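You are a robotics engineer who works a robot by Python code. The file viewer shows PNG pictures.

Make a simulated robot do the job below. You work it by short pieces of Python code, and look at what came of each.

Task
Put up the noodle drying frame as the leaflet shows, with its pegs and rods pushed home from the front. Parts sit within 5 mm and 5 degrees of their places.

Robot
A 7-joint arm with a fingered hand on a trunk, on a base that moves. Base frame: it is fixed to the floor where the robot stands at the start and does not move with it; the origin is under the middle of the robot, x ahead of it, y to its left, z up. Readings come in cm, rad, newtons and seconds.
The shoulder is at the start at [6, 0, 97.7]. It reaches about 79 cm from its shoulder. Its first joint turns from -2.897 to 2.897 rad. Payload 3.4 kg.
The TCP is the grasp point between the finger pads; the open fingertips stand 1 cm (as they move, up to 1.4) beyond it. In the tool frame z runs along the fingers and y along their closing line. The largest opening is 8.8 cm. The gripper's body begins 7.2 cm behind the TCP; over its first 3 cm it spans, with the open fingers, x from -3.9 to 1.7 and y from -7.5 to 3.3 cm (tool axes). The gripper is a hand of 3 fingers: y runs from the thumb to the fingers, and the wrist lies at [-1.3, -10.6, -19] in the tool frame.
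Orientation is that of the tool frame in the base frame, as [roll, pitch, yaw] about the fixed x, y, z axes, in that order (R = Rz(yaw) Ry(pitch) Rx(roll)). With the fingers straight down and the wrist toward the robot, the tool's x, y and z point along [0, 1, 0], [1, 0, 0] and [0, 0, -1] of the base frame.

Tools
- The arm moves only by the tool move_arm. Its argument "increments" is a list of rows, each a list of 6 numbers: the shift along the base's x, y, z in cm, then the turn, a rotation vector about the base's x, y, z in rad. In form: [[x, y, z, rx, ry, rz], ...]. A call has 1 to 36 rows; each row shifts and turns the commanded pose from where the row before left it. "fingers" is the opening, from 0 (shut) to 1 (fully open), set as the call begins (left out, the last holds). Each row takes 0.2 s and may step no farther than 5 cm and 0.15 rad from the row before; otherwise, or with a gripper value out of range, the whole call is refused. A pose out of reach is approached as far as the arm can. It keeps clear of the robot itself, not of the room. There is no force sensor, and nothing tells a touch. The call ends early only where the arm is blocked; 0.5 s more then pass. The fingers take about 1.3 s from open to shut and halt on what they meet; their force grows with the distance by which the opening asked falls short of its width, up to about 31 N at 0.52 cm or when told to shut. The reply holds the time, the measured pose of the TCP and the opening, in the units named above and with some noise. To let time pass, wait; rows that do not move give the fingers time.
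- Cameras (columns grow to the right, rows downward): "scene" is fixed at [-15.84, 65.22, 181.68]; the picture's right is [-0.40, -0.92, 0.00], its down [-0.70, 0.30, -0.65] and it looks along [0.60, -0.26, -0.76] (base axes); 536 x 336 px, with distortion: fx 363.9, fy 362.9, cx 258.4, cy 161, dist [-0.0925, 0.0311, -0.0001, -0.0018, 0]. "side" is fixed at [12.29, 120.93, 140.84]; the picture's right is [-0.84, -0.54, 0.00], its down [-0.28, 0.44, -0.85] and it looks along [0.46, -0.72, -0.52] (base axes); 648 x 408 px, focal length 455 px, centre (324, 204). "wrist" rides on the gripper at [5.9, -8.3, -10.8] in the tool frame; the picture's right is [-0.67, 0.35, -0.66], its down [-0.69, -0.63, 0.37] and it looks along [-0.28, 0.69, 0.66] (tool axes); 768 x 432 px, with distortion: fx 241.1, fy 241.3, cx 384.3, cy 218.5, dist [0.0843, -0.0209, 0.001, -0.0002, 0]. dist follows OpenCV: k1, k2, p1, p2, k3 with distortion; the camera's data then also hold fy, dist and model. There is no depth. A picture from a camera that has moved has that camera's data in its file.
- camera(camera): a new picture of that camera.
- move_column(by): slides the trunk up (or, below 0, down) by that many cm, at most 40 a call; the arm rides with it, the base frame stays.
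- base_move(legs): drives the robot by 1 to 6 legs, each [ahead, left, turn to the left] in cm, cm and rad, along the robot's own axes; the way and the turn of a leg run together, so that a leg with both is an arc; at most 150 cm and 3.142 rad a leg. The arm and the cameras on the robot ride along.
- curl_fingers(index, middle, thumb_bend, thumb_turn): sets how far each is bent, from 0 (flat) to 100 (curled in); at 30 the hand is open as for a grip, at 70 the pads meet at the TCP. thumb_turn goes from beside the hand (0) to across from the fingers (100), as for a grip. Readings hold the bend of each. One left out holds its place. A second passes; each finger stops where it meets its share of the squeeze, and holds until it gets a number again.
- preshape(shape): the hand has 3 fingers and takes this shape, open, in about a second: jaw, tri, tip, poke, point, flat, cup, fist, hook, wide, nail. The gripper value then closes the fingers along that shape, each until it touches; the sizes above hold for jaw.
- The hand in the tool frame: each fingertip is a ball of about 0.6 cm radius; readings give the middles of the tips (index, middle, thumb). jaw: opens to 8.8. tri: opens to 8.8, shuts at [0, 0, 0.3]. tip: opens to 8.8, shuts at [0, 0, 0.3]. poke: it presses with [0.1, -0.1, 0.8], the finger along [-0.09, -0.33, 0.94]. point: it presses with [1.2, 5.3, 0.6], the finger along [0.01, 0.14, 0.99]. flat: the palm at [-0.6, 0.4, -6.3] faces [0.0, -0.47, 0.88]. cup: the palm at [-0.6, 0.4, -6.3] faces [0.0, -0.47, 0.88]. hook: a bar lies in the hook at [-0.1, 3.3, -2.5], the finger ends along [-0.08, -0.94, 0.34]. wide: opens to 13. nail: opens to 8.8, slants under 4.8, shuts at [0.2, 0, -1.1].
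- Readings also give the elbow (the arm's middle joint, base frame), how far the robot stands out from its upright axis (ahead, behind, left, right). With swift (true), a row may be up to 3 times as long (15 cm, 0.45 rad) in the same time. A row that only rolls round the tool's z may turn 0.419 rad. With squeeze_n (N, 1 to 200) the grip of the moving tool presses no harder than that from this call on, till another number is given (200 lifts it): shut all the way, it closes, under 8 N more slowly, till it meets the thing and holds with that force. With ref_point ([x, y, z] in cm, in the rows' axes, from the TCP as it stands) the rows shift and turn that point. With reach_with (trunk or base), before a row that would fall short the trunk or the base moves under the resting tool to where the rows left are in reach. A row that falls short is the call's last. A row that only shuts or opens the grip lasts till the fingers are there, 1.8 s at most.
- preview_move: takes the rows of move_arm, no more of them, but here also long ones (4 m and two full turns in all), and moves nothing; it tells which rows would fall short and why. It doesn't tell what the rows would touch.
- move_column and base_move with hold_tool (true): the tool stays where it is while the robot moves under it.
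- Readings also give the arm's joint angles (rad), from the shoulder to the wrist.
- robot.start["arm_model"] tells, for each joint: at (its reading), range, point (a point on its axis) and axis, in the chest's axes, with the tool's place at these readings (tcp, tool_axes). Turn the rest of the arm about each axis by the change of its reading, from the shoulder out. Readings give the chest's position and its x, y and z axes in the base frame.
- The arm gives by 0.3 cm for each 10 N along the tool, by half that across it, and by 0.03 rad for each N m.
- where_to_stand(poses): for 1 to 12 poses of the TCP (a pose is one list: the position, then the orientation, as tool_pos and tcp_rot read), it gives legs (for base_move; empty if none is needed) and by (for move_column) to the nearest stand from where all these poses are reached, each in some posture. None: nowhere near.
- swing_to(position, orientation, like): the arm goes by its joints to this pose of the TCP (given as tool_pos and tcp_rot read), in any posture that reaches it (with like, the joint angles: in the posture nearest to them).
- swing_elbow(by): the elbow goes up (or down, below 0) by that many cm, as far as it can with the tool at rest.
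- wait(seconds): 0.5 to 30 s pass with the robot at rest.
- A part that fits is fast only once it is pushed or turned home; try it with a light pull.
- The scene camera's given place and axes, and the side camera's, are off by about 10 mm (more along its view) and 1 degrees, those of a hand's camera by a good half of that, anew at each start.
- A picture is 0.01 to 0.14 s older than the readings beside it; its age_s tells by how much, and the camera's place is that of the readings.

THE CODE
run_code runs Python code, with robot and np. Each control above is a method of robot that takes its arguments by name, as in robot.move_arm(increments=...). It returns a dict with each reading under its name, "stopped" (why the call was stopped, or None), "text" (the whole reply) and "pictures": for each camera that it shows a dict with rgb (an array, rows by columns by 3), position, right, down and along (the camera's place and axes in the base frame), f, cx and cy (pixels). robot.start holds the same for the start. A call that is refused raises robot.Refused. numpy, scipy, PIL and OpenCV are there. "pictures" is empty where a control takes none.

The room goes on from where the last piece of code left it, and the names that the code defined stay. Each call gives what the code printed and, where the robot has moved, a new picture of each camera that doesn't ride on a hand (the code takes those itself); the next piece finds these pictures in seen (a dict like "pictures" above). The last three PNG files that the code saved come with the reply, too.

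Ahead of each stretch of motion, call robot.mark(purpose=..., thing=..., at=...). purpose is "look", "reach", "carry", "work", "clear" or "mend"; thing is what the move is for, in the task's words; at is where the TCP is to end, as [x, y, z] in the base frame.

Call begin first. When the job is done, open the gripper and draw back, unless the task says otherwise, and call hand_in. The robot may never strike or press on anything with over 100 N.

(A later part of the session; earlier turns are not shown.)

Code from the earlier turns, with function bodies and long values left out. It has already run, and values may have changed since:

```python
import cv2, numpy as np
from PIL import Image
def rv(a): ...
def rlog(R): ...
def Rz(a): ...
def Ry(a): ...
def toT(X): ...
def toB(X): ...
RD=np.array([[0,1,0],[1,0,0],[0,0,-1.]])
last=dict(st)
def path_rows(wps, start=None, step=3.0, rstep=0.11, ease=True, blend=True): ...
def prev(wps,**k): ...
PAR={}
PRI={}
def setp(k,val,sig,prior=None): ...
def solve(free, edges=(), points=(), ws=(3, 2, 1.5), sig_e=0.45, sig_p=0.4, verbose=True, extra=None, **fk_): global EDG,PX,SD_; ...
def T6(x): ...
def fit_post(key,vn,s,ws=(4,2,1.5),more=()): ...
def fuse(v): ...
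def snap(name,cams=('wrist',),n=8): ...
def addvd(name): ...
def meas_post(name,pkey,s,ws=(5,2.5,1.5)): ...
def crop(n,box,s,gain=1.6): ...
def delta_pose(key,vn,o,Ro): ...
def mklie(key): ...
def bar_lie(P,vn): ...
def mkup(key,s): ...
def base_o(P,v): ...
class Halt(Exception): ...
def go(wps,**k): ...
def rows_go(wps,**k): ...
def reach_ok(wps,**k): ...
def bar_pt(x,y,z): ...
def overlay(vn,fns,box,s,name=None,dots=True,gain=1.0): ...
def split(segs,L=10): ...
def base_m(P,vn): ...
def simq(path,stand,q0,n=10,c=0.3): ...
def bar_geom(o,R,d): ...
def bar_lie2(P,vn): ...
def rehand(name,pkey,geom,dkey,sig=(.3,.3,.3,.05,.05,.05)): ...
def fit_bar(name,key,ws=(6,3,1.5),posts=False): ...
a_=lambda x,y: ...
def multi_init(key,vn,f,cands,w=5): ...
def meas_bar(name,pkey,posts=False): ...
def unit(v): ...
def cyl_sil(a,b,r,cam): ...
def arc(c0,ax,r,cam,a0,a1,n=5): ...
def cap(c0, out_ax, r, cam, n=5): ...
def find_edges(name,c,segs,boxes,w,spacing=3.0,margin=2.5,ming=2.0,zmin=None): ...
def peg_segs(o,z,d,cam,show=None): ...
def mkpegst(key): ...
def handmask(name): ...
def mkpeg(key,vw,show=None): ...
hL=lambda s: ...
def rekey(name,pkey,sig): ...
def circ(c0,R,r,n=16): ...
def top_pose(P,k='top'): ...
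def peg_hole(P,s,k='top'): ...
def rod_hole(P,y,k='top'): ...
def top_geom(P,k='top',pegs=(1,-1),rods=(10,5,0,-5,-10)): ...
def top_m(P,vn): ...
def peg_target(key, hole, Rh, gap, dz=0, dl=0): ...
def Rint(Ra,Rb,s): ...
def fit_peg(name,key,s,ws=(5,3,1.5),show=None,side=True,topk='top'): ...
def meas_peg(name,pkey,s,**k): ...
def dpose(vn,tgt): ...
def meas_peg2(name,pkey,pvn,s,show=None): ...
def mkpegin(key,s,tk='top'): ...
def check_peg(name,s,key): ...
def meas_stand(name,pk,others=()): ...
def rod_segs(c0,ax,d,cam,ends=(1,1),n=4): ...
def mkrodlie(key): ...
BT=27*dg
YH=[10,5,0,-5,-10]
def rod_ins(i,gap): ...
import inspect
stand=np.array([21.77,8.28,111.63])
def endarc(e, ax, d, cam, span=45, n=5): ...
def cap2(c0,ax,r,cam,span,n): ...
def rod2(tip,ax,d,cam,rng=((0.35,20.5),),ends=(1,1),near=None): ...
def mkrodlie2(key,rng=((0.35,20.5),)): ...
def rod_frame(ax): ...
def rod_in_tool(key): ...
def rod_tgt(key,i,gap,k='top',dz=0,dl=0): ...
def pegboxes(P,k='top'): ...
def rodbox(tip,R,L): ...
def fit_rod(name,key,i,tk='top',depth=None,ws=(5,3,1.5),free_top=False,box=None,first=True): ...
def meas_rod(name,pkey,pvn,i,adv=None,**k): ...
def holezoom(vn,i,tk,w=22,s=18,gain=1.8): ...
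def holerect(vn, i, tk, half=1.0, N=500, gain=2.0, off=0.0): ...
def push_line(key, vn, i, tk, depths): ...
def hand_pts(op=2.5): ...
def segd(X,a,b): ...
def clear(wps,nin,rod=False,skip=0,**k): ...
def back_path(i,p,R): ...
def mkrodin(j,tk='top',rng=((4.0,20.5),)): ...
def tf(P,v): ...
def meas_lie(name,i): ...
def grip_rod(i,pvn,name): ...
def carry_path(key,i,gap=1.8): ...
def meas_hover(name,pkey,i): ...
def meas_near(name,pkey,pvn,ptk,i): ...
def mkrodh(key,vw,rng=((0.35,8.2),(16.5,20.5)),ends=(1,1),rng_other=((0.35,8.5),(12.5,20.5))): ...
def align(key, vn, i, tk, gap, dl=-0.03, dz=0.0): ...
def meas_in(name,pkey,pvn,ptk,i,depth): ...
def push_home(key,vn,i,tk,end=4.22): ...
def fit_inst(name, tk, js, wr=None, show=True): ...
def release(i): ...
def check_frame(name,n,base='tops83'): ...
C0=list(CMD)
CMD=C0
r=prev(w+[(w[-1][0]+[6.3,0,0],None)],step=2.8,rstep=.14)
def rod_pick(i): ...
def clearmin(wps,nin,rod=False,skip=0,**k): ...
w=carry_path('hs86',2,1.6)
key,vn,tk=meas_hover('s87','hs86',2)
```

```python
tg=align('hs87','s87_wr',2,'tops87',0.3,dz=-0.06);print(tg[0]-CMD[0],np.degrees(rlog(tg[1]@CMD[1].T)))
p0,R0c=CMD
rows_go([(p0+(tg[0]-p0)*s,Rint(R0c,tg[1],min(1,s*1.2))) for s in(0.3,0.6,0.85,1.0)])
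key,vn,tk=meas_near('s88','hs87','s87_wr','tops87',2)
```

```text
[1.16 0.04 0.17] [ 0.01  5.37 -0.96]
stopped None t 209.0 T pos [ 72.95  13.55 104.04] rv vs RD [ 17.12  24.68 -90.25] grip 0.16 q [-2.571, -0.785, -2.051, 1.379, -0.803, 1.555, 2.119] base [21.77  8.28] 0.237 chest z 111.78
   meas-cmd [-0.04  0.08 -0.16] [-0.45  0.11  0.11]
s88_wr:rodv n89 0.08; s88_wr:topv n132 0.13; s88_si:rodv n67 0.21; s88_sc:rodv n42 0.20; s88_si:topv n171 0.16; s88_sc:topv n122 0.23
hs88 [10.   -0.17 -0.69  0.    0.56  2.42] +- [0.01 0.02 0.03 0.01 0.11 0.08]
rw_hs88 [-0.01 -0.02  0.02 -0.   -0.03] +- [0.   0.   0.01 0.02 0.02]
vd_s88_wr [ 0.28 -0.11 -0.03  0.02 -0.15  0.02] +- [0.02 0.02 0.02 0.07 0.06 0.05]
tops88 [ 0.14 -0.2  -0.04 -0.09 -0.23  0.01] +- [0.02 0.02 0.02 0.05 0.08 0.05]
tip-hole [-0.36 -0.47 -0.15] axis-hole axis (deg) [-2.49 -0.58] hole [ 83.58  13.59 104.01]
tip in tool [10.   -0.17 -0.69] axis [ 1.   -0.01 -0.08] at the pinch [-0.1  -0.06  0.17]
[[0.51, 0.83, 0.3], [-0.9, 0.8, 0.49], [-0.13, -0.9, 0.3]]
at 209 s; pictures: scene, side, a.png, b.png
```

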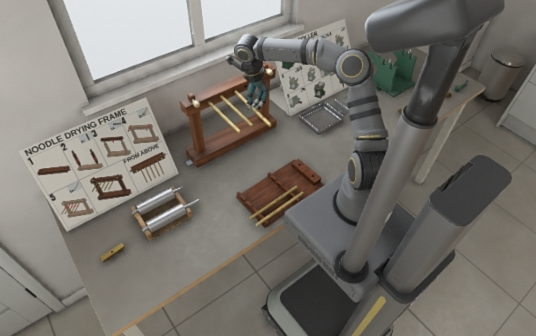

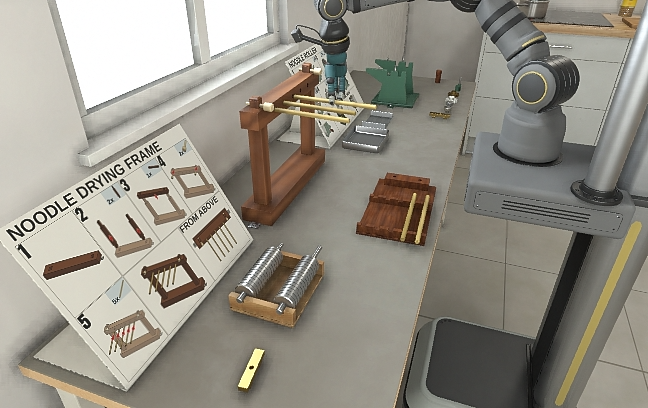

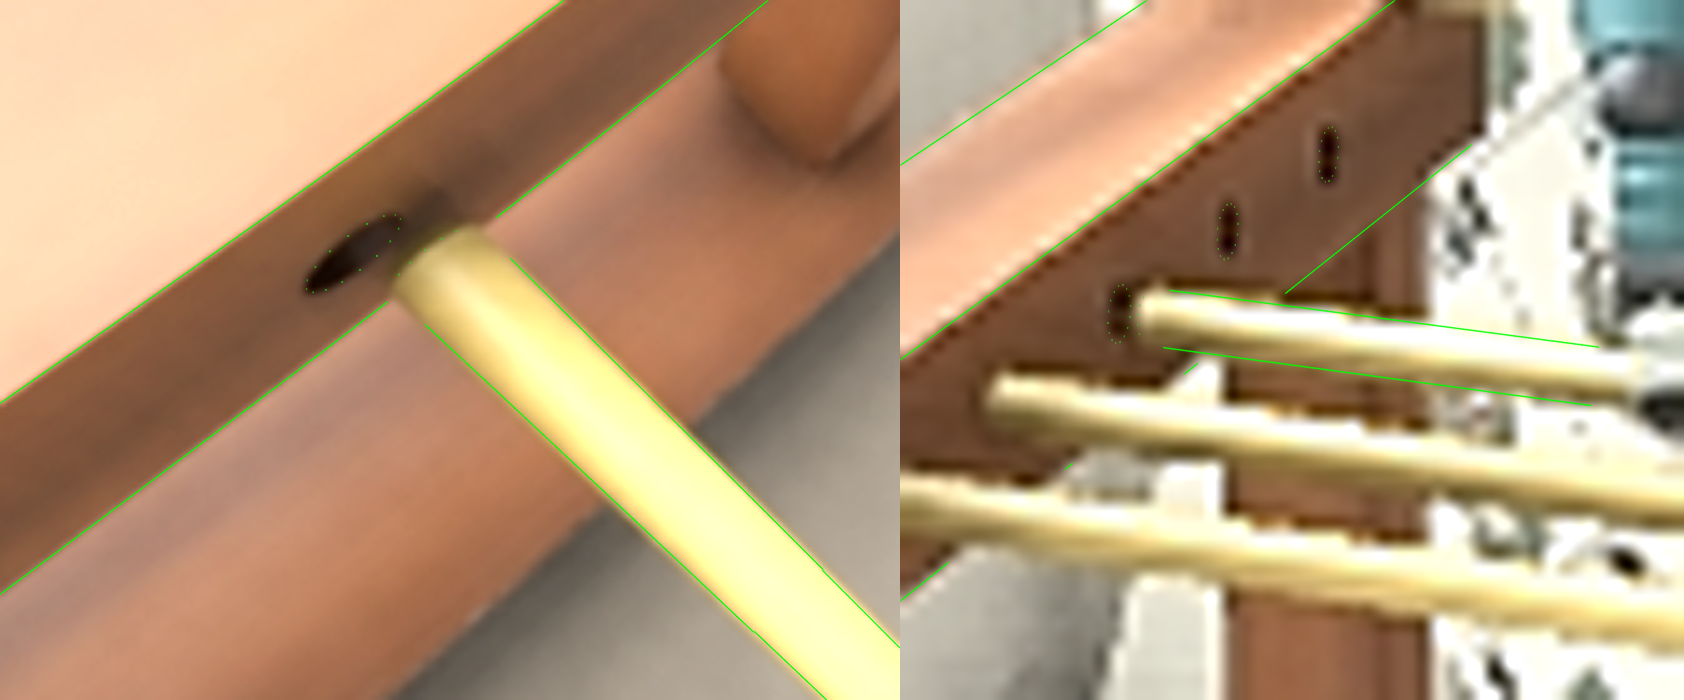

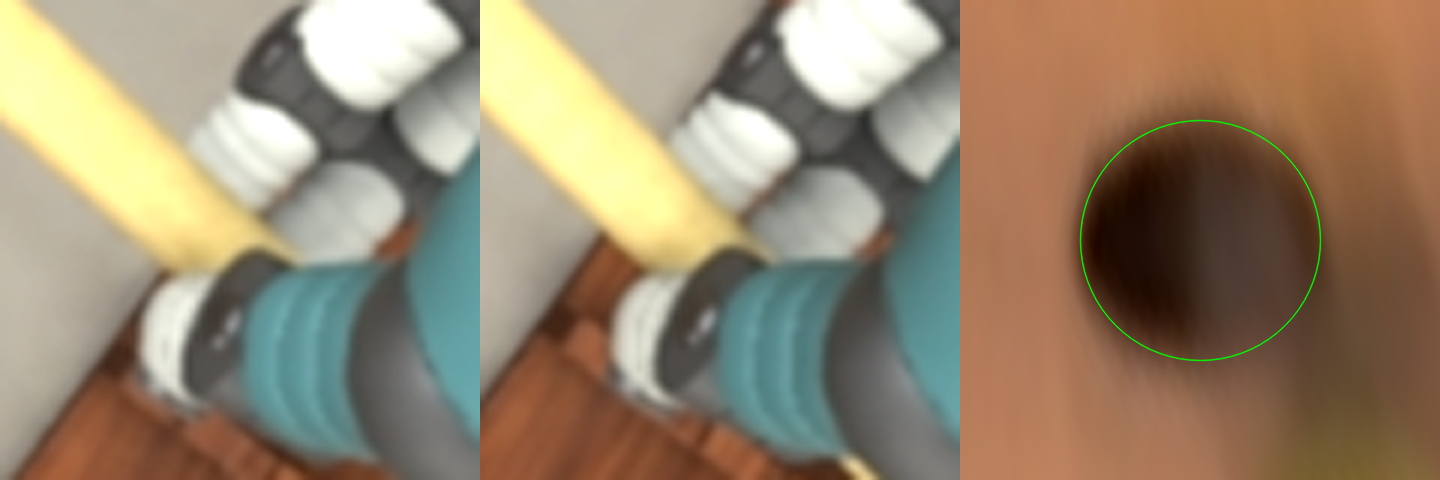

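```python
tg=align('hs88','s88_wr',2,'tops88',0.2,dz=0);print(tg[0]-CMD[0],np.degrees(rlog(tg[1]@CMD[1].T)))
p0,R0c=CMD
rows_go([(p0+(tg[0]-p0)*s,Rint(R0c,tg[1],s)) for s in(0.6,1.0)])
key,vn,tk=meas_near('s89','hs88','s88_wr','tops88',2)
```

```text
[0.15 0.   0.04] [-0.01 -0.58  2.49]
stopped None t 209.8 T pos [ 73.17  13.59 104.3 ] rv vs RD [ 16.92  24.38 -87.66] grip 0.19 q [-2.567, -0.785, -2.046, 1.382, -0.819, 1.543, 2.082] base [21.77  8.28] 0.237 chest z 111.78
   meas-cmd [0.04 0.11 0.06] [-0.5   0.03  0.14]
s89_wr:rodv n90 0.12; s89_wr:topv n132 0.12; s89_si:rodv n68 0.18; s89_sc:rodv n44 0.21; s89_si:topv n164 0.17; s89_sc:topv n119 0.23
hs89 [10.02 -0.05 -0.62  0.   -0.45  0.63] +- [0.01 0.02 0.03 0.01 0.1  0.08]
rw_hs89 [-0.01 -0.02  0.02  0.   -0.03] +- [0.   0.   0.01 0.01 0.02]
vd_s89_wr [ 0.22 -0.11 -0.13  0.05 -0.06 -0.07] +- [0.02 0.02 0.02 0.07 0.06 0.05]
tops89 [ 0.12 -0.19 -0.04 -0.08 -0.22 -0.  ] +- [0.02 0.03 0.02 0.05 0.08 0.05]
tip-hole [-0.1  -0.08 -0.13] axis-hole axis (deg) [-0.43 -0.69] hole [ 83.56  13.59 104.01]
tip in tool [10.02 -0.05 -0.62] axis [ 1.   -0.   -0.08] at the pinch [-0.1  -0.05  0.16]
[[0.51, 0.83, 0.3], [-0.94, 0.78, 0.42], [0.1, -0.86, 0.28]]
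at 210 s; pictures: scene, side, a.png, b.png
```

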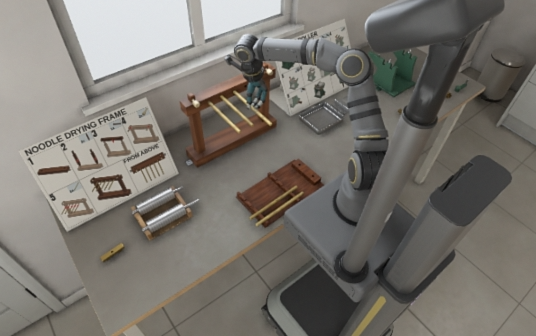

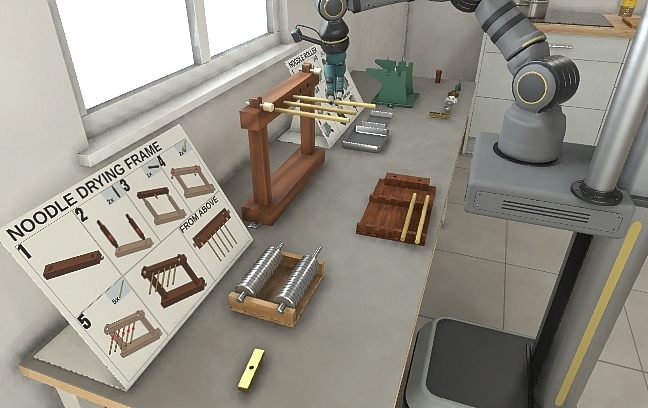

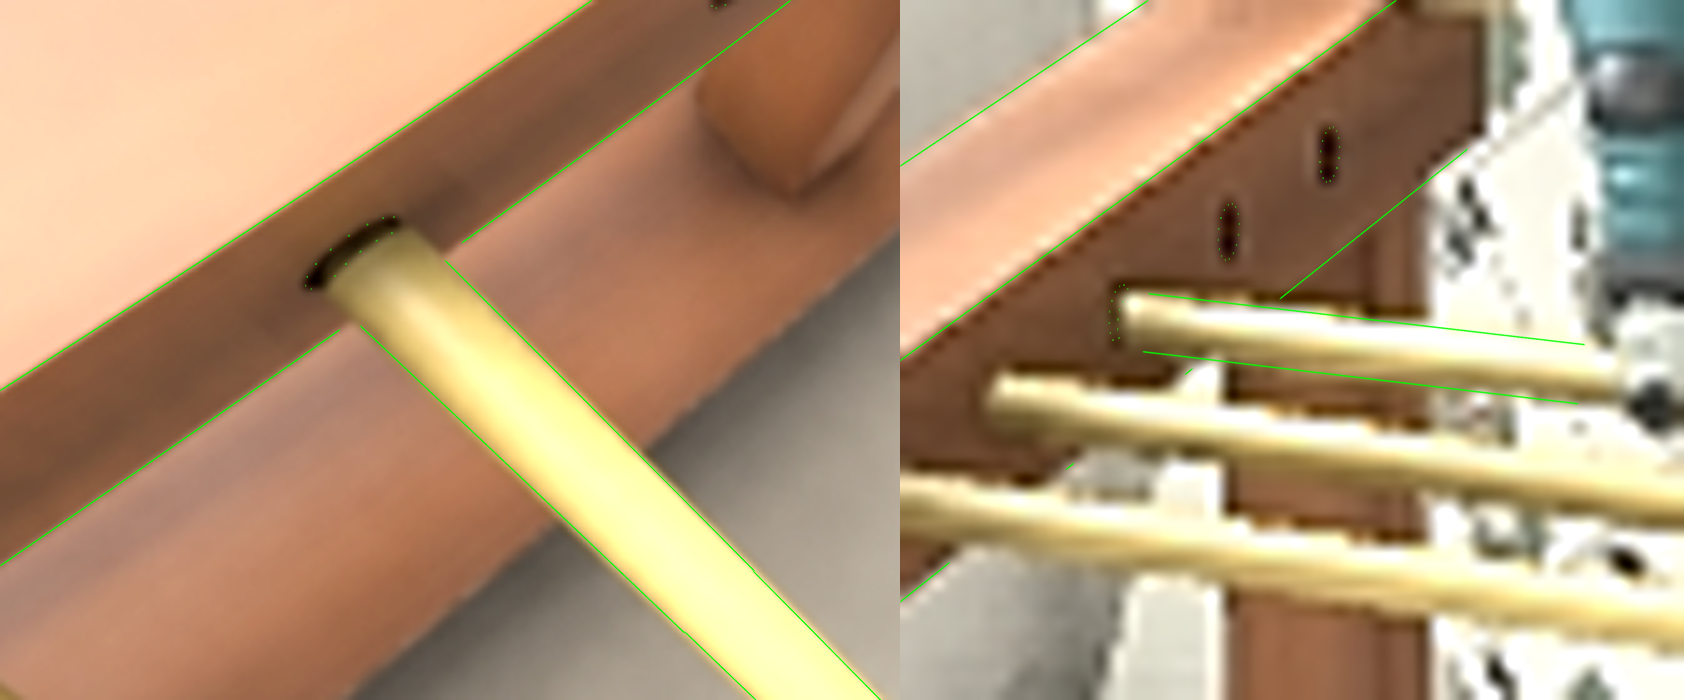

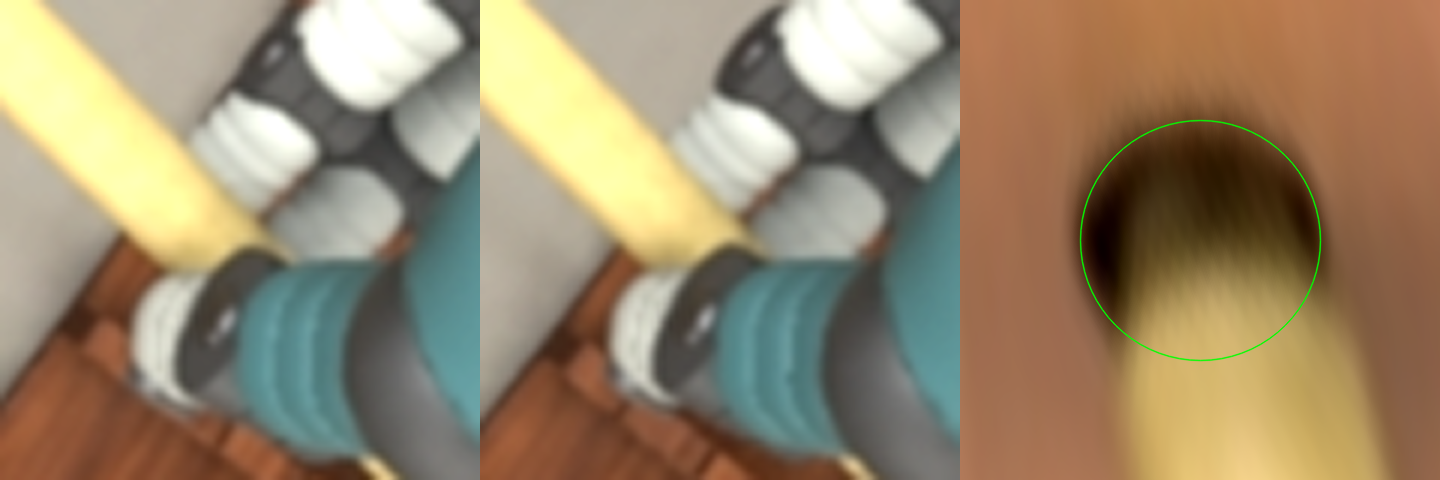

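```python
robot.mark(purpose='work',thing='third rod',at=toB(CMD[0]+[4.3,0,0]).tolist())
tg=align('hs89','s89_wr',2,'tops89',0.07,dl=-0.01,dz=0.04);print(tg[0]-CMD[0],np.degrees(rlog(tg[1]@CMD[1].T)))
rows_go([(tg[0]+[d,0,0],tg[1]) for d in(0,0.12,0.32,0.62,1.0,1.3)])
key,vn,tk=meas_in('s90','hs89','s89_wr','tops89',2,1.2)
```

```text
[ 0.03 -0.    0.05] [-0.   -0.69  0.43]
stopped None t 211.6 T pos [ 74.42  13.53 104.21] rv vs RD [ 17.27  24.3  -87.  ] grip 0.2 q [-2.597, -0.815, -2.058, 1.325, -0.838, 1.553, 2.059] base [21.77  8.28] 0.237 chest z 111.78
   meas-cmd [-0.04  0.05 -0.08] [-0.26  0.32  0.26]
s90_wr:rodv n80 0.07; s90_wr:topv n137 0.12; s90_si:rodv n52 0.19; s90_sc:rodv n35 0.19; s90_si:topv n153 0.19; s90_sc:topv n103 0.22
hs90 [10.   -0.03 -0.43 -0.   -1.18 -0.59] +- [0.06 0.03 0.03 0.01 0.13 0.1 ]
rw_hs90 [-0.01 -0.02  0.01  0.01 -0.03] +- [0.   0.   0.01 0.02 0.02]
vd_s90_wr [ 0.2  -0.11 -0.07  0.06 -0.06 -0.07] +- [0.02 0.03 0.02 0.05 0.05 0.04]
tops90 [ 0.64 -0.21 -0.04 -0.01  1.29  0.03] +- [0.02 0.03 0.02 0.06 0.07 0.05]
tip-hole [ 0.38 -0.   -0.22] axis-hole axis (deg) [1.13 0.44] hole [ 84.13  13.57 104.07]
tip in tool [10.   -0.03 -0.43] axis [ 1.   -0.01 -0.06] at the pinch [-0.1   0.08  0.14]
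hole moved [ 0.57 -0.02  0.06] [[0.62, 0.79, 0.24], [-0.86, 0.71, 0.23], [-0.1, -0.63, 0.16]]
at 212 s; pictures: scene, side, a.png
```

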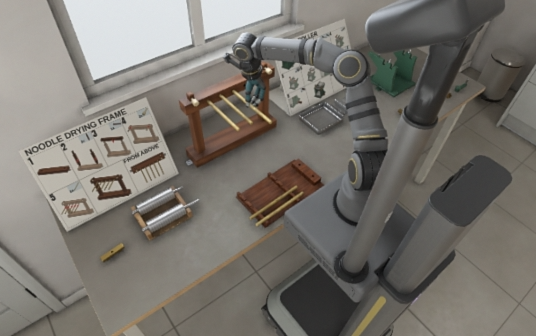

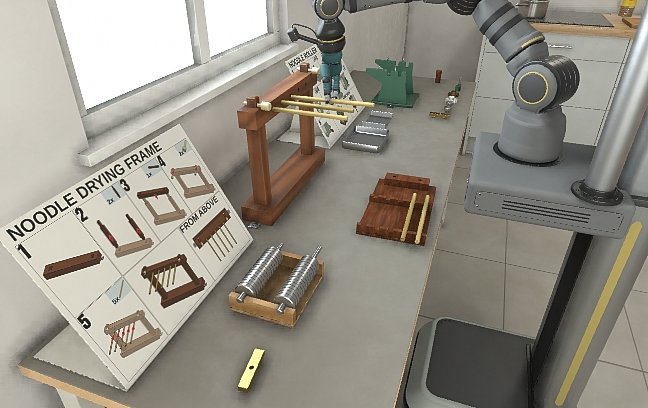

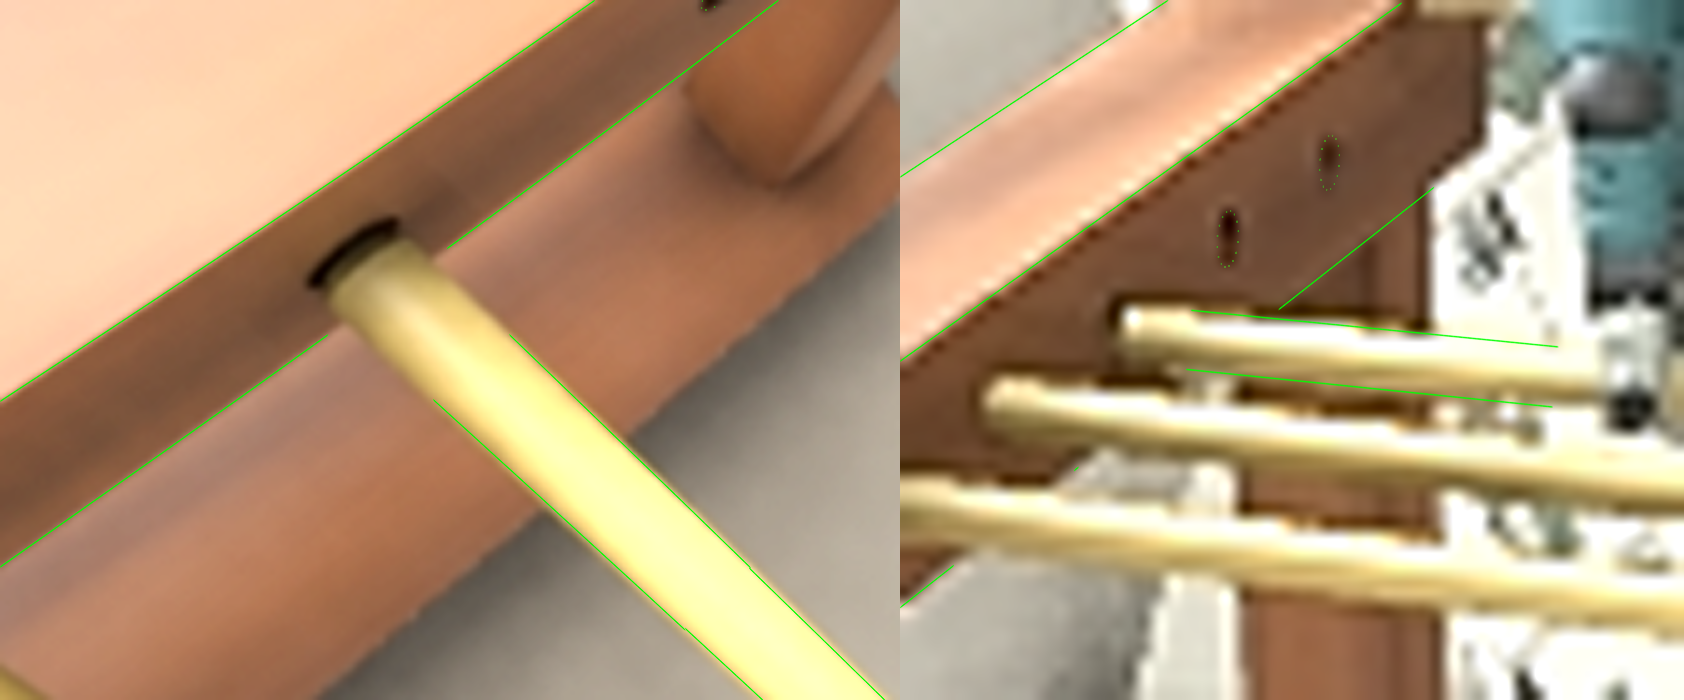

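```python
PAR['hs90'][0]-=0.35;PRI['hs90']=(PAR['hs90'].copy(),np.array([.4,.15,.15,1e-4,.05,.05]))
_=fit_rod('s90','hs90',2,tk='tops90',depth=None,free_top=True,first=False)
Image.fromarray(np.hstack([crop(v,(335,225,415,305),6,1.3) for v in('s89_wr','s90_wr')]+[holerect('s90_wr',2,'tops90',N=480)])).save('b.png')
```

```text
s90_wr:rodv n92 0.08; s90_wr:topv n142 0.14; s90_si:rodv n71 0.47; s90_sc:rodv n44 0.25; s90_si:topv n159 0.23; s90_sc:topv n109 0.21
hs90 [ 9.68 -0.01 -0.38 -0.   -1.67 -0.18] +- [0.01 0.02 0.03 0.01 0.1  0.08]
rw_hs90 [-0.01 -0.02  0.01 -0.   -0.03] +- [0.   0.   0.01 0.02 0.02]
vd_s90_wr [ 0.19 -0.09 -0.11  0.06 -0.16 -0.11] +- [0.02 0.03 0.02 0.05 0.05 0.04]
tops90 [ 0.63 -0.2  -0.05  0.    1.19 -0.02] +- [0.02 0.03 0.02 0.05 0.07 0.05]
tip-hole [ 0.06 -0.02 -0.25] axis-hole axis (deg) [ 0.99 -0.17] hole [ 84.11  13.58 104.05]
tip in tool [ 9.68 -0.01 -0.38] axis [ 1.   -0.   -0.05] at the pinch [-0.1   0.03  0.08]
at 212 s; pictures: a.png, b.png
```

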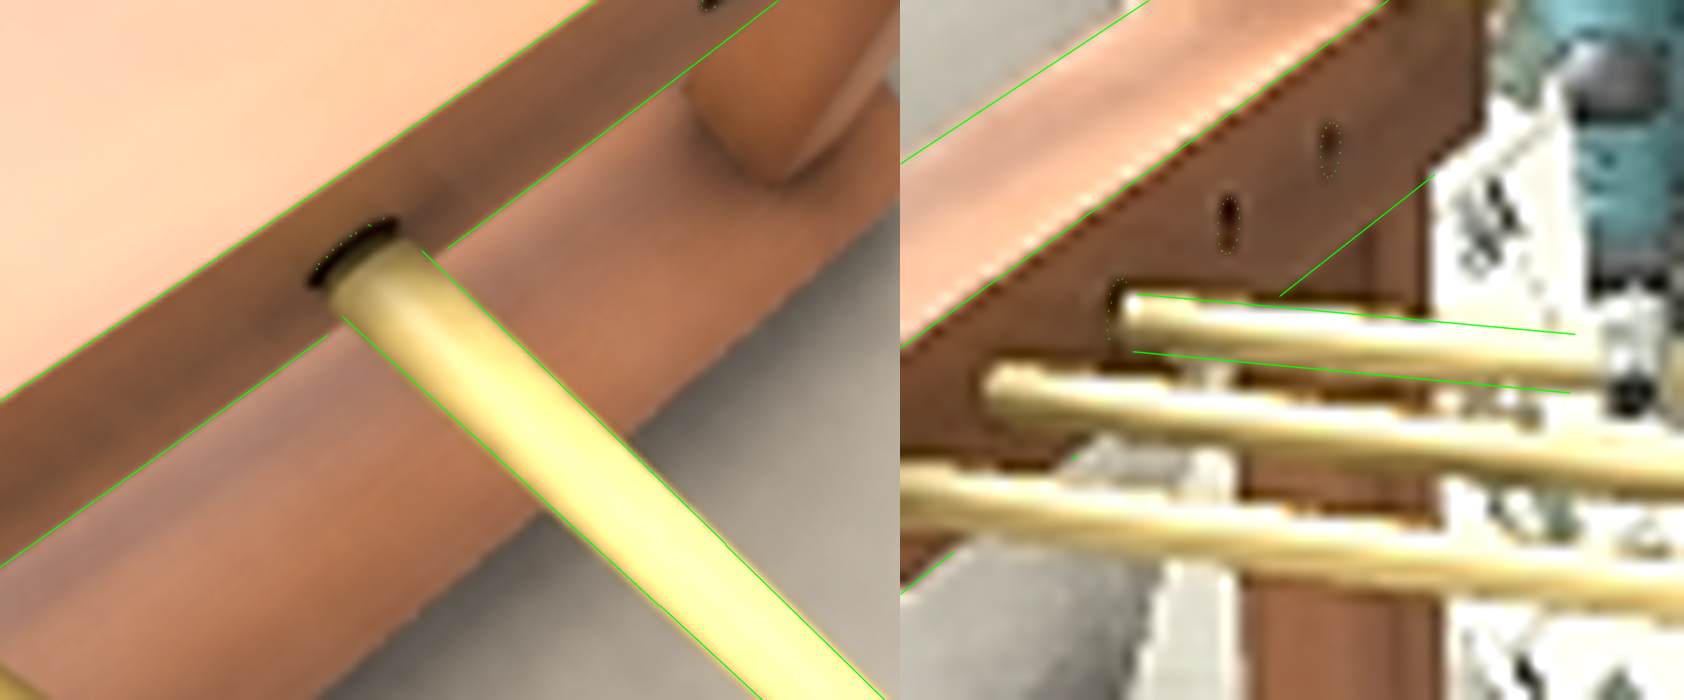

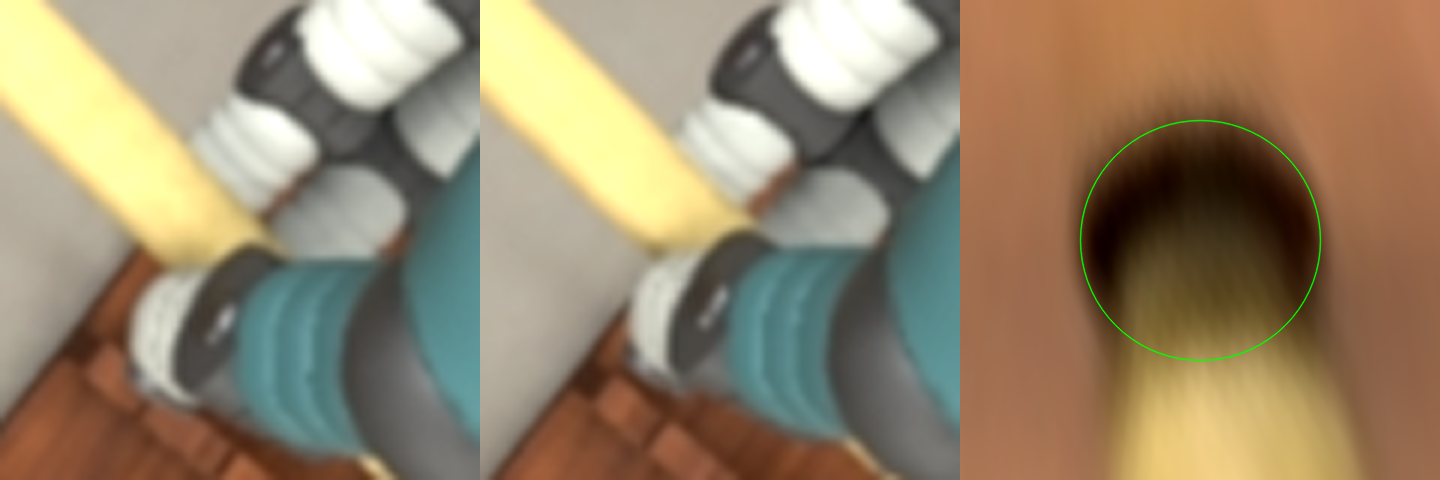

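```python
robot.mark(purpose='mend',thing='third rod',at=toB(CMD[0]+[-1.1,0,0.1]).tolist())
p=CMD[0]
rows_go([(p+[-0.4,0,0],None),(p+[-0.8,0,0.02],None),(p+[-1.1,0,0.1],None),(p+[-1.1,0,0.1],None)])
PAR['tops89x']=PAR['tops89'].copy()
key,vn,tk=meas_near('s91','hs90','s90_wr','tops89',2)
```

```text
stopped None t 212.5 T pos [ 73.63  13.6  104.28] rv vs RD [ 17.53  23.89 -87.09] grip 0.12 q [-2.562, -0.784, -2.04, 1.382, -0.824, 1.532, 2.073] base [21.78  8.27] 0.237 chest z 111.78
   meas-cmd [ 0.26  0.12 -0.11] [-0.36 -0.08  0.1 ]
s91_wr:rodv n92 0.12; s91_wr:topv n148 0.15; s91_si:rodv n68 0.74; s91_sc:rodv n38 0.18; s91_si:topv n164 0.17; s91_sc:topv n122 0.19
hs91 [ 9.78  0.8  -0.43  0.   -0.52  5.33] +- [0.02 0.03 0.03 0.01 0.12 0.1 ]
rw_hs91 [-0.02 -0.03  0.01 -0.14 -0.02] +- [0.   0.   0.01 0.02 0.03]
vd_s91_wr [ 0.12 -0.13  0.    0.05 -0.15 -0.04] +- [0.02 0.03 0.02 0.07 0.06 0.05]
tops91 [ 0.11 -0.18 -0.03 -0.08 -0.27 -0.08] +- [0.02 0.03 0.02 0.05 0.08 0.05]
tip-hole [-0.12 -0.75 -0.35] axis-hole axis (deg) [-3.55 -4.15] hole [ 83.55  13.61 104.01]
tip in tool [ 9.78  0.8  -0.43] axis [ 1.    0.09 -0.04] at the pinch [-0.1  -0.09 -0.05]
[[0.58, 0.62, 0.27], [-0.92, 0.5, 0.26], [0.11, -0.51, 0.21]]
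at 213 s; pictures: scene, side, a.png, b.png
```

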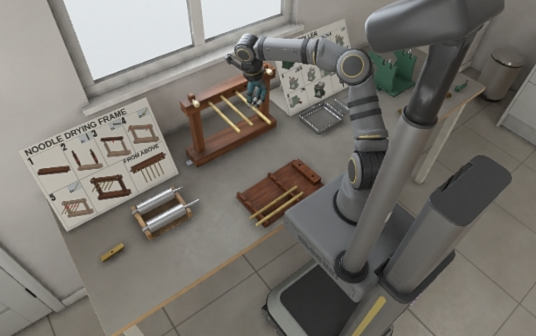

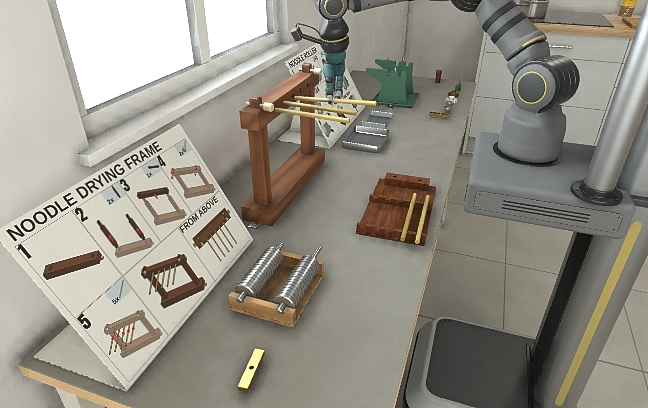

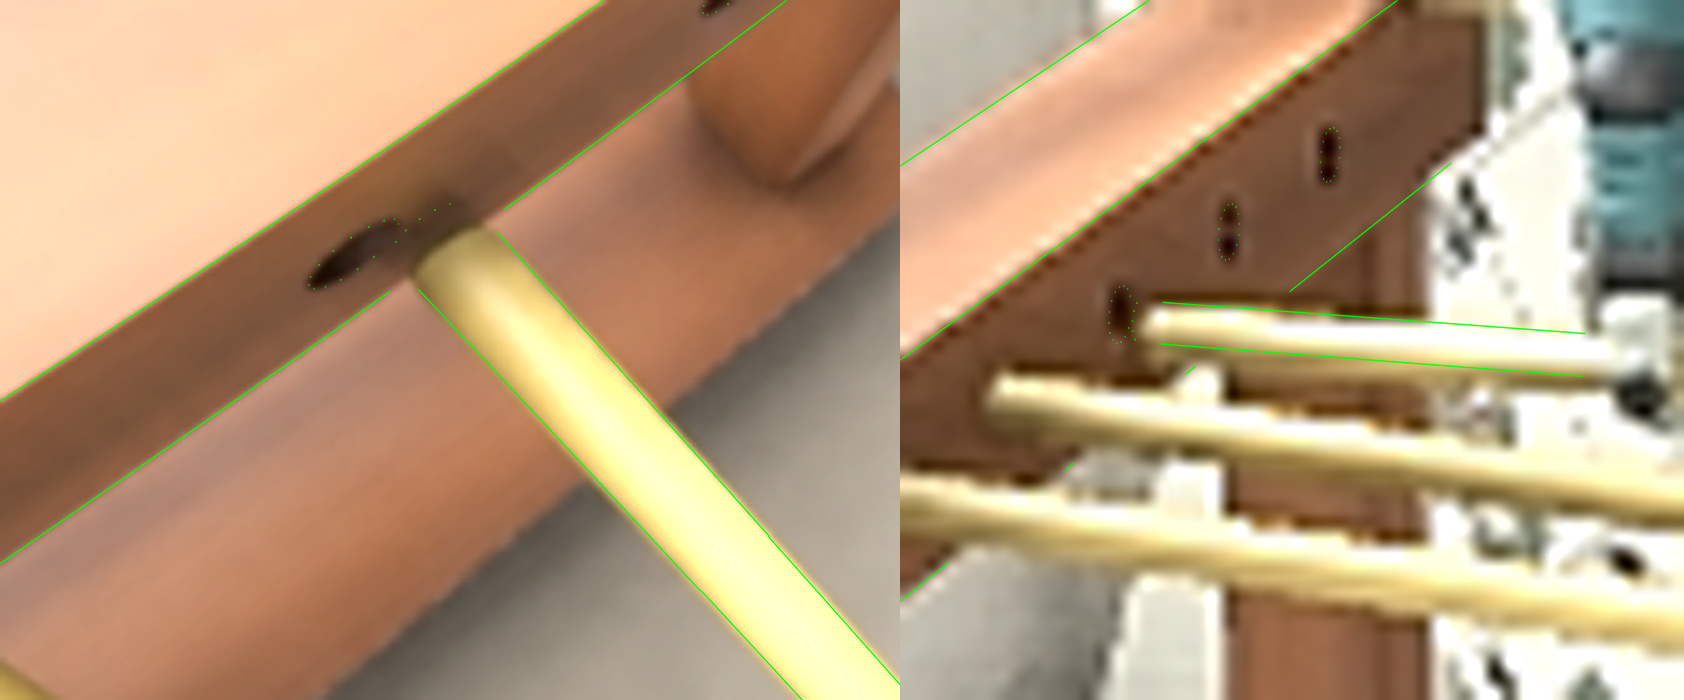

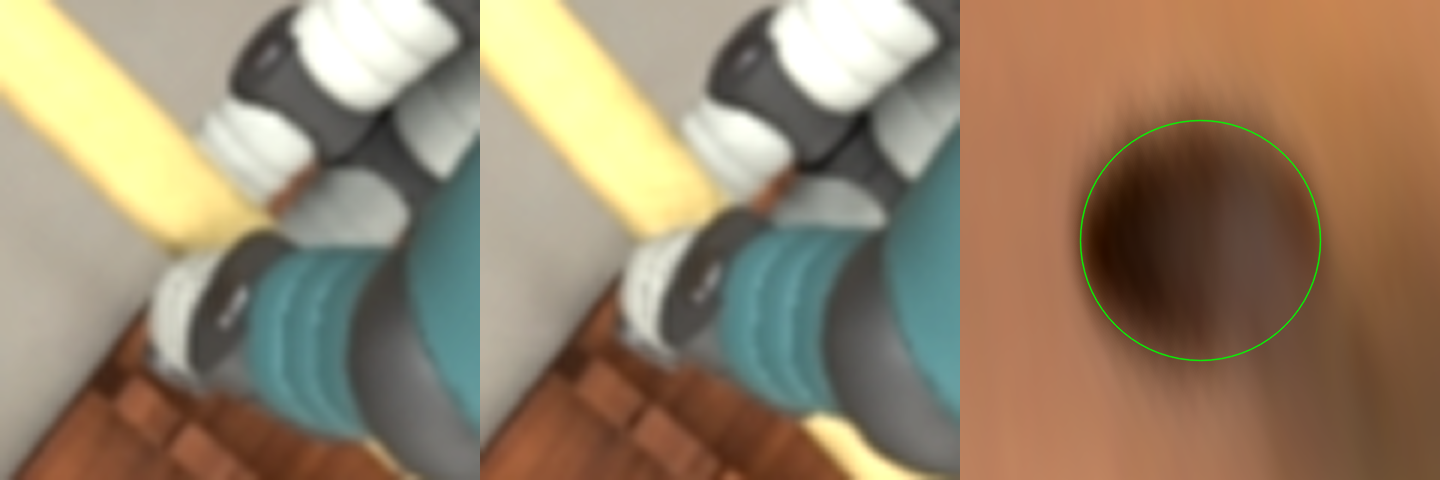

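```python
best=None
fr=mkrodh('hs91','s91_wr',rng=((0.35,7.5),(14.5,20.5)));fr.__name__='rodv'
PAR['rw_hs91']=np.array([-.01,-.02,.01,0,-.03]);x0=PAR['hs91'].copy()
for dz in(0,0.3,0.6):
  for dx in(0,-0.3):
    PAR['hs91']=x0+[dx,dz*0.75,dz,0,0,0];PRI['hs91']=(PAR['hs91'].copy(),np.array([.5,.5,.5,1e-4,.08,.08]))
    solve(['hs91'],edges=[(v,fr) for v in('s91_wr','s91_si','s91_sc')],ws=(5,3,1.5),margin=1.0,spacing=2,verbose=1);rod_in_tool('hs91')
A=overlay('s91_wr',[fr],(190,90,510,400),3,gain=1.1,dots=False)
B=crop('s91_si',(285,70,385,125),12,1.0)
Cc=crop('s91_sc',(225,75,285,135),11,1.3)
Image.fromarray(A).save('a.png');Image.fromarray(B).save('b.png');Image.fromarray(Cc).save('c.png');print(last['bend'])
```

```text
s91_wr:rodv n109 0.19; s91_si:rodv n64 0.23; s91_sc:rodv n38 0.31
hs91 [ 9.55  0.93 -0.24  0.   -0.7   5.48] +- [0.01 0.02 0.02 0.01 0.09 0.08]
tip in tool [ 9.55  0.93 -0.24] axis [ 1.    0.09 -0.04] at the pinch [-0.1   0.03  0.11]
s91_wr:rodv n109 0.18; s91_si:rodv n64 0.20; s91_sc:rodv n38 0.30
hs91 [ 9.55  0.92 -0.24  0.   -0.69  5.48] +- [0.01 0.02 0.02 0.01 0.09 0.08]
tip in tool [ 9.55  0.92 -0.24] axis [ 1.    0.09 -0.04] at the pinch [-0.1   0.03  0.11]
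s91_wr:rodv n109 0.19; s91_si:rodv n64 0.19; s91_sc:rodv n38 0.31
hs91 [ 9.56  0.93 -0.24  0.   -0.7   5.48] +- [0.01 0.02 0.02 0.01 0.09 0.08]
tip in tool [ 9.56  0.93 -0.24] axis [ 1.    0.09 -0.04] at the pinch [-0.1   0.03  0.11]
s91_wr:rodv n109 0.18; s91_si:rodv n64 0.21; s91_sc:rodv n38 0.31
hs91 [ 9.56  0.93 -0.24  0.   -0.7   5.49] +- [0.01 0.02 0.02 0.01 0.09 0.08]
tip in tool [ 9.56  0.93 -0.24] axis [ 1.    0.09 -0.04] at the pinch [-0.1   0.03  0.11]
s91_wr:rodv n109 0.18; s91_si:rodv n64 0.21; s91_sc:rodv n38 0.31
hs91 [ 9.56  0.93 -0.23  0.   -0.71  5.49] +- [0.01 0.02 0.02 0.01 0.09 0.08]
tip in tool [ 9.56  0.93 -0.23] axis [ 1.    0.09 -0.04] at the pinch [-0.1   0.04  0.11]
s91_wr:rodv n109 0.18; s91_si:rodv n64 0.21; s91_sc:rodv n38 0.31
hs91 [ 9.56  0.93 -0.23  0.   -0.71  5.49] +- [0.01 0.02 0.02 0.01 0.09 0.08]
tip in tool [ 9.56  0.93 -0.23] axis [ 1.    0.09 -0.04] at the pinch [-0.1   0.04  0.11]
[70.0, 70.0, 70.0, 100.0]
at 213 s; pictures: a.png, b.png, c.png
```

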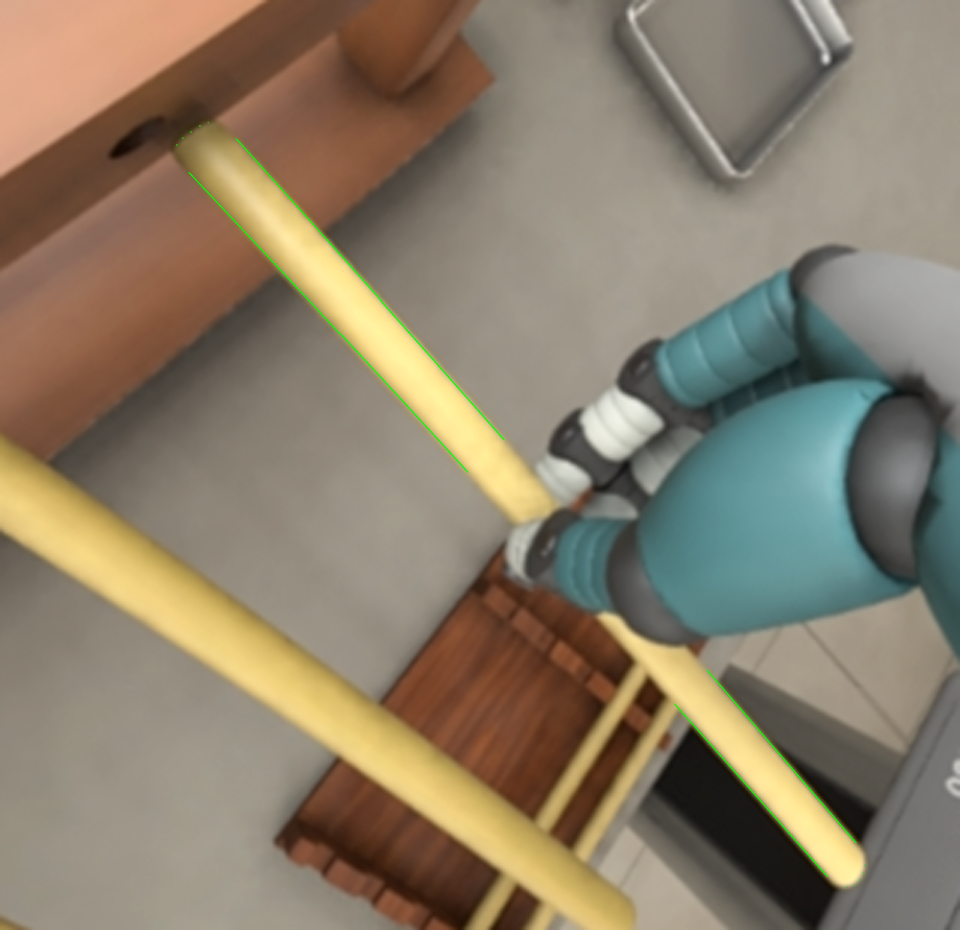

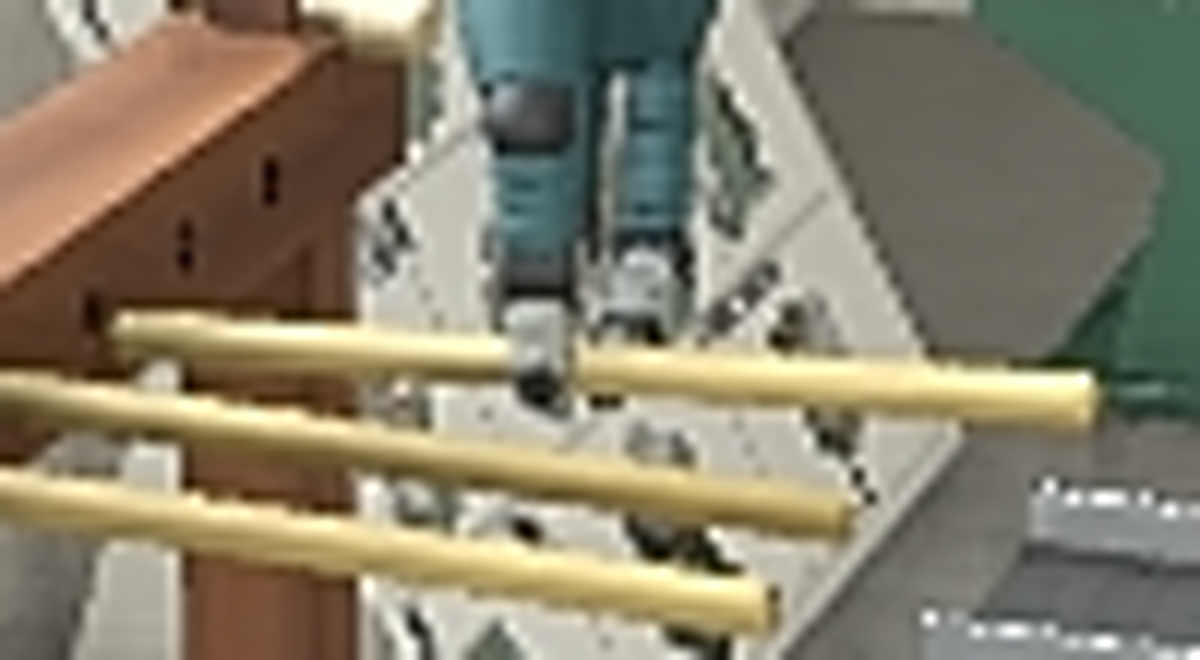

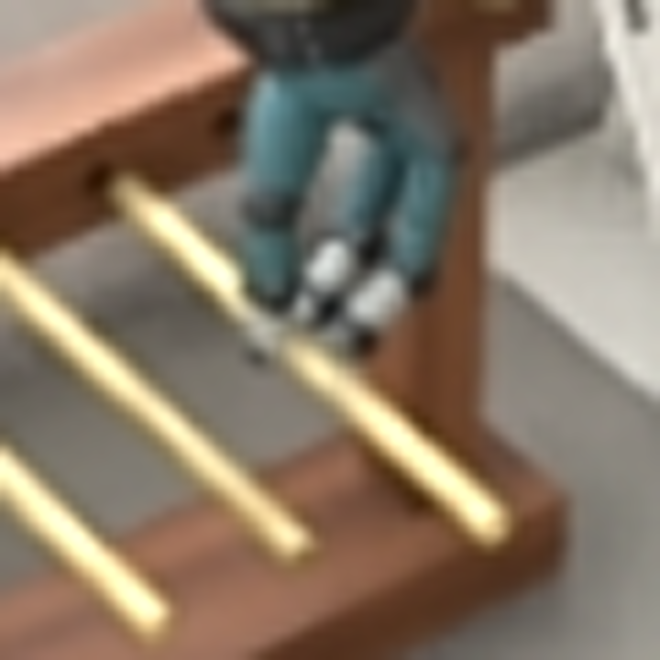

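```python
PRI['hs91']=(PAR['hs91'].copy(),np.array([.2,.2,.2,1e-4,.05,.05]))
fit_rod('s91','hs91',2,tk='tops91',free_top=True,first=False)
tg=align('hs91','s91_wr',2,'tops91',0.25,dz=0);print(tg[0]-CMD[0],np.degrees(rlog(tg[1]@CMD[1].T)))
p0,R0c=CMD
rows_go([(p0+(tg[0]-p0)*s,Rint(R0c,tg[1],s)) for s in(0.4,0.8,1.0,1.0)])
key,vn,tk=meas_near('s92','hs91','s91_wr','tops91',2)
```

```text
s91_wr:rodv n94 0.10; s91_wr:topv n152 0.15; s91_si:rodv n65 0.23; s91_sc:rodv n38 0.21; s91_si:topv n167 0.15; s91_sc:topv n126 0.22
hs91 [ 9.56  0.93 -0.23  0.   -0.69  5.48] +- [0.01 0.02 0.03 0.01 0.1  0.08]
rw_hs91 [-0.01 -0.02  0.02 -0.   -0.02] +- [0.   0.01 0.01 0.02 0.03]
vd_s91_wr [ 0.14 -0.16  0.02  0.04 -0.07 -0.02] +- [0.02 0.02 0.02 0.07 0.06 0.05]
tops91 [ 0.13 -0.21 -0.03 -0.09 -0.2  -0.06] +- [0.02 0.02 0.02 0.05 0.08 0.05]
tip-hole [-0.36 -0.78 -0.57] axis-hole axis (deg) [-3.6  -4.37] hole [ 83.57  13.58 104.01]
tip in tool [ 9.56  0.93 -0.23] axis [ 1.    0.09 -0.04] at the pinch [-0.1   0.04  0.12]
[ 0.05  0.15 -0.16] [-0.02 -4.36  3.6 ]
stopped None t 213.5 T pos [ 73.42  13.72 104.11] rv vs RD [ 19.63  20.85 -82.62] grip 0.06 q [-2.501, -0.737, -2.005, 1.487, -0.848, 1.429, 2.059] base [21.77  8.28] 0.237 chest z 111.78
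   meas-cmd [-0.    0.09 -0.12] [-0.47  0.05  0.14]
s92_wr:rodv n94 0.14; s92_wr:topv n163 0.14; s92_si:rodv n66 0.17; s92_sc:rodv n48 0.15; s92_si:topv n171 0.15; s92_sc:topv n115 0.23
hs92 [ 9.53  0.77 -0.55 -0.    2.09 -0.98] +- [0.01 0.02 0.03 0.01 0.1  0.08]
rw_hs92 [-0.01 -0.02  0.01  0.   -0.02] +- [0.   0.01 0.01 0.01 0.02]
vd_s92_wr [ 0.23 -0.13  0.04  0.05 -0.   -0.03] +- [0.02 0.02 0.02 0.07 0.06 0.05]
tops92 [ 0.13 -0.21 -0.04 -0.08 -0.23 -0.05] +- [0.02 0.02 0.02 0.05 0.08 0.05]
tip-hole [-0.42  0.01  0.37] axis-hole axis (deg) [-0.04  2.08] hole [ 83.57  13.58 104.01]
tip in tool [ 9.53  0.77 -0.55] axis [ 0.99  0.07 -0.07] at the pinch [-0.1   0.04  0.14]
[[0.5, 0.56, 0.17], [-0.91, 0.59, 0.3], [0.11, -0.51, 0.21]]
at 214 s; pictures: scene, side, a.png, b.png
```

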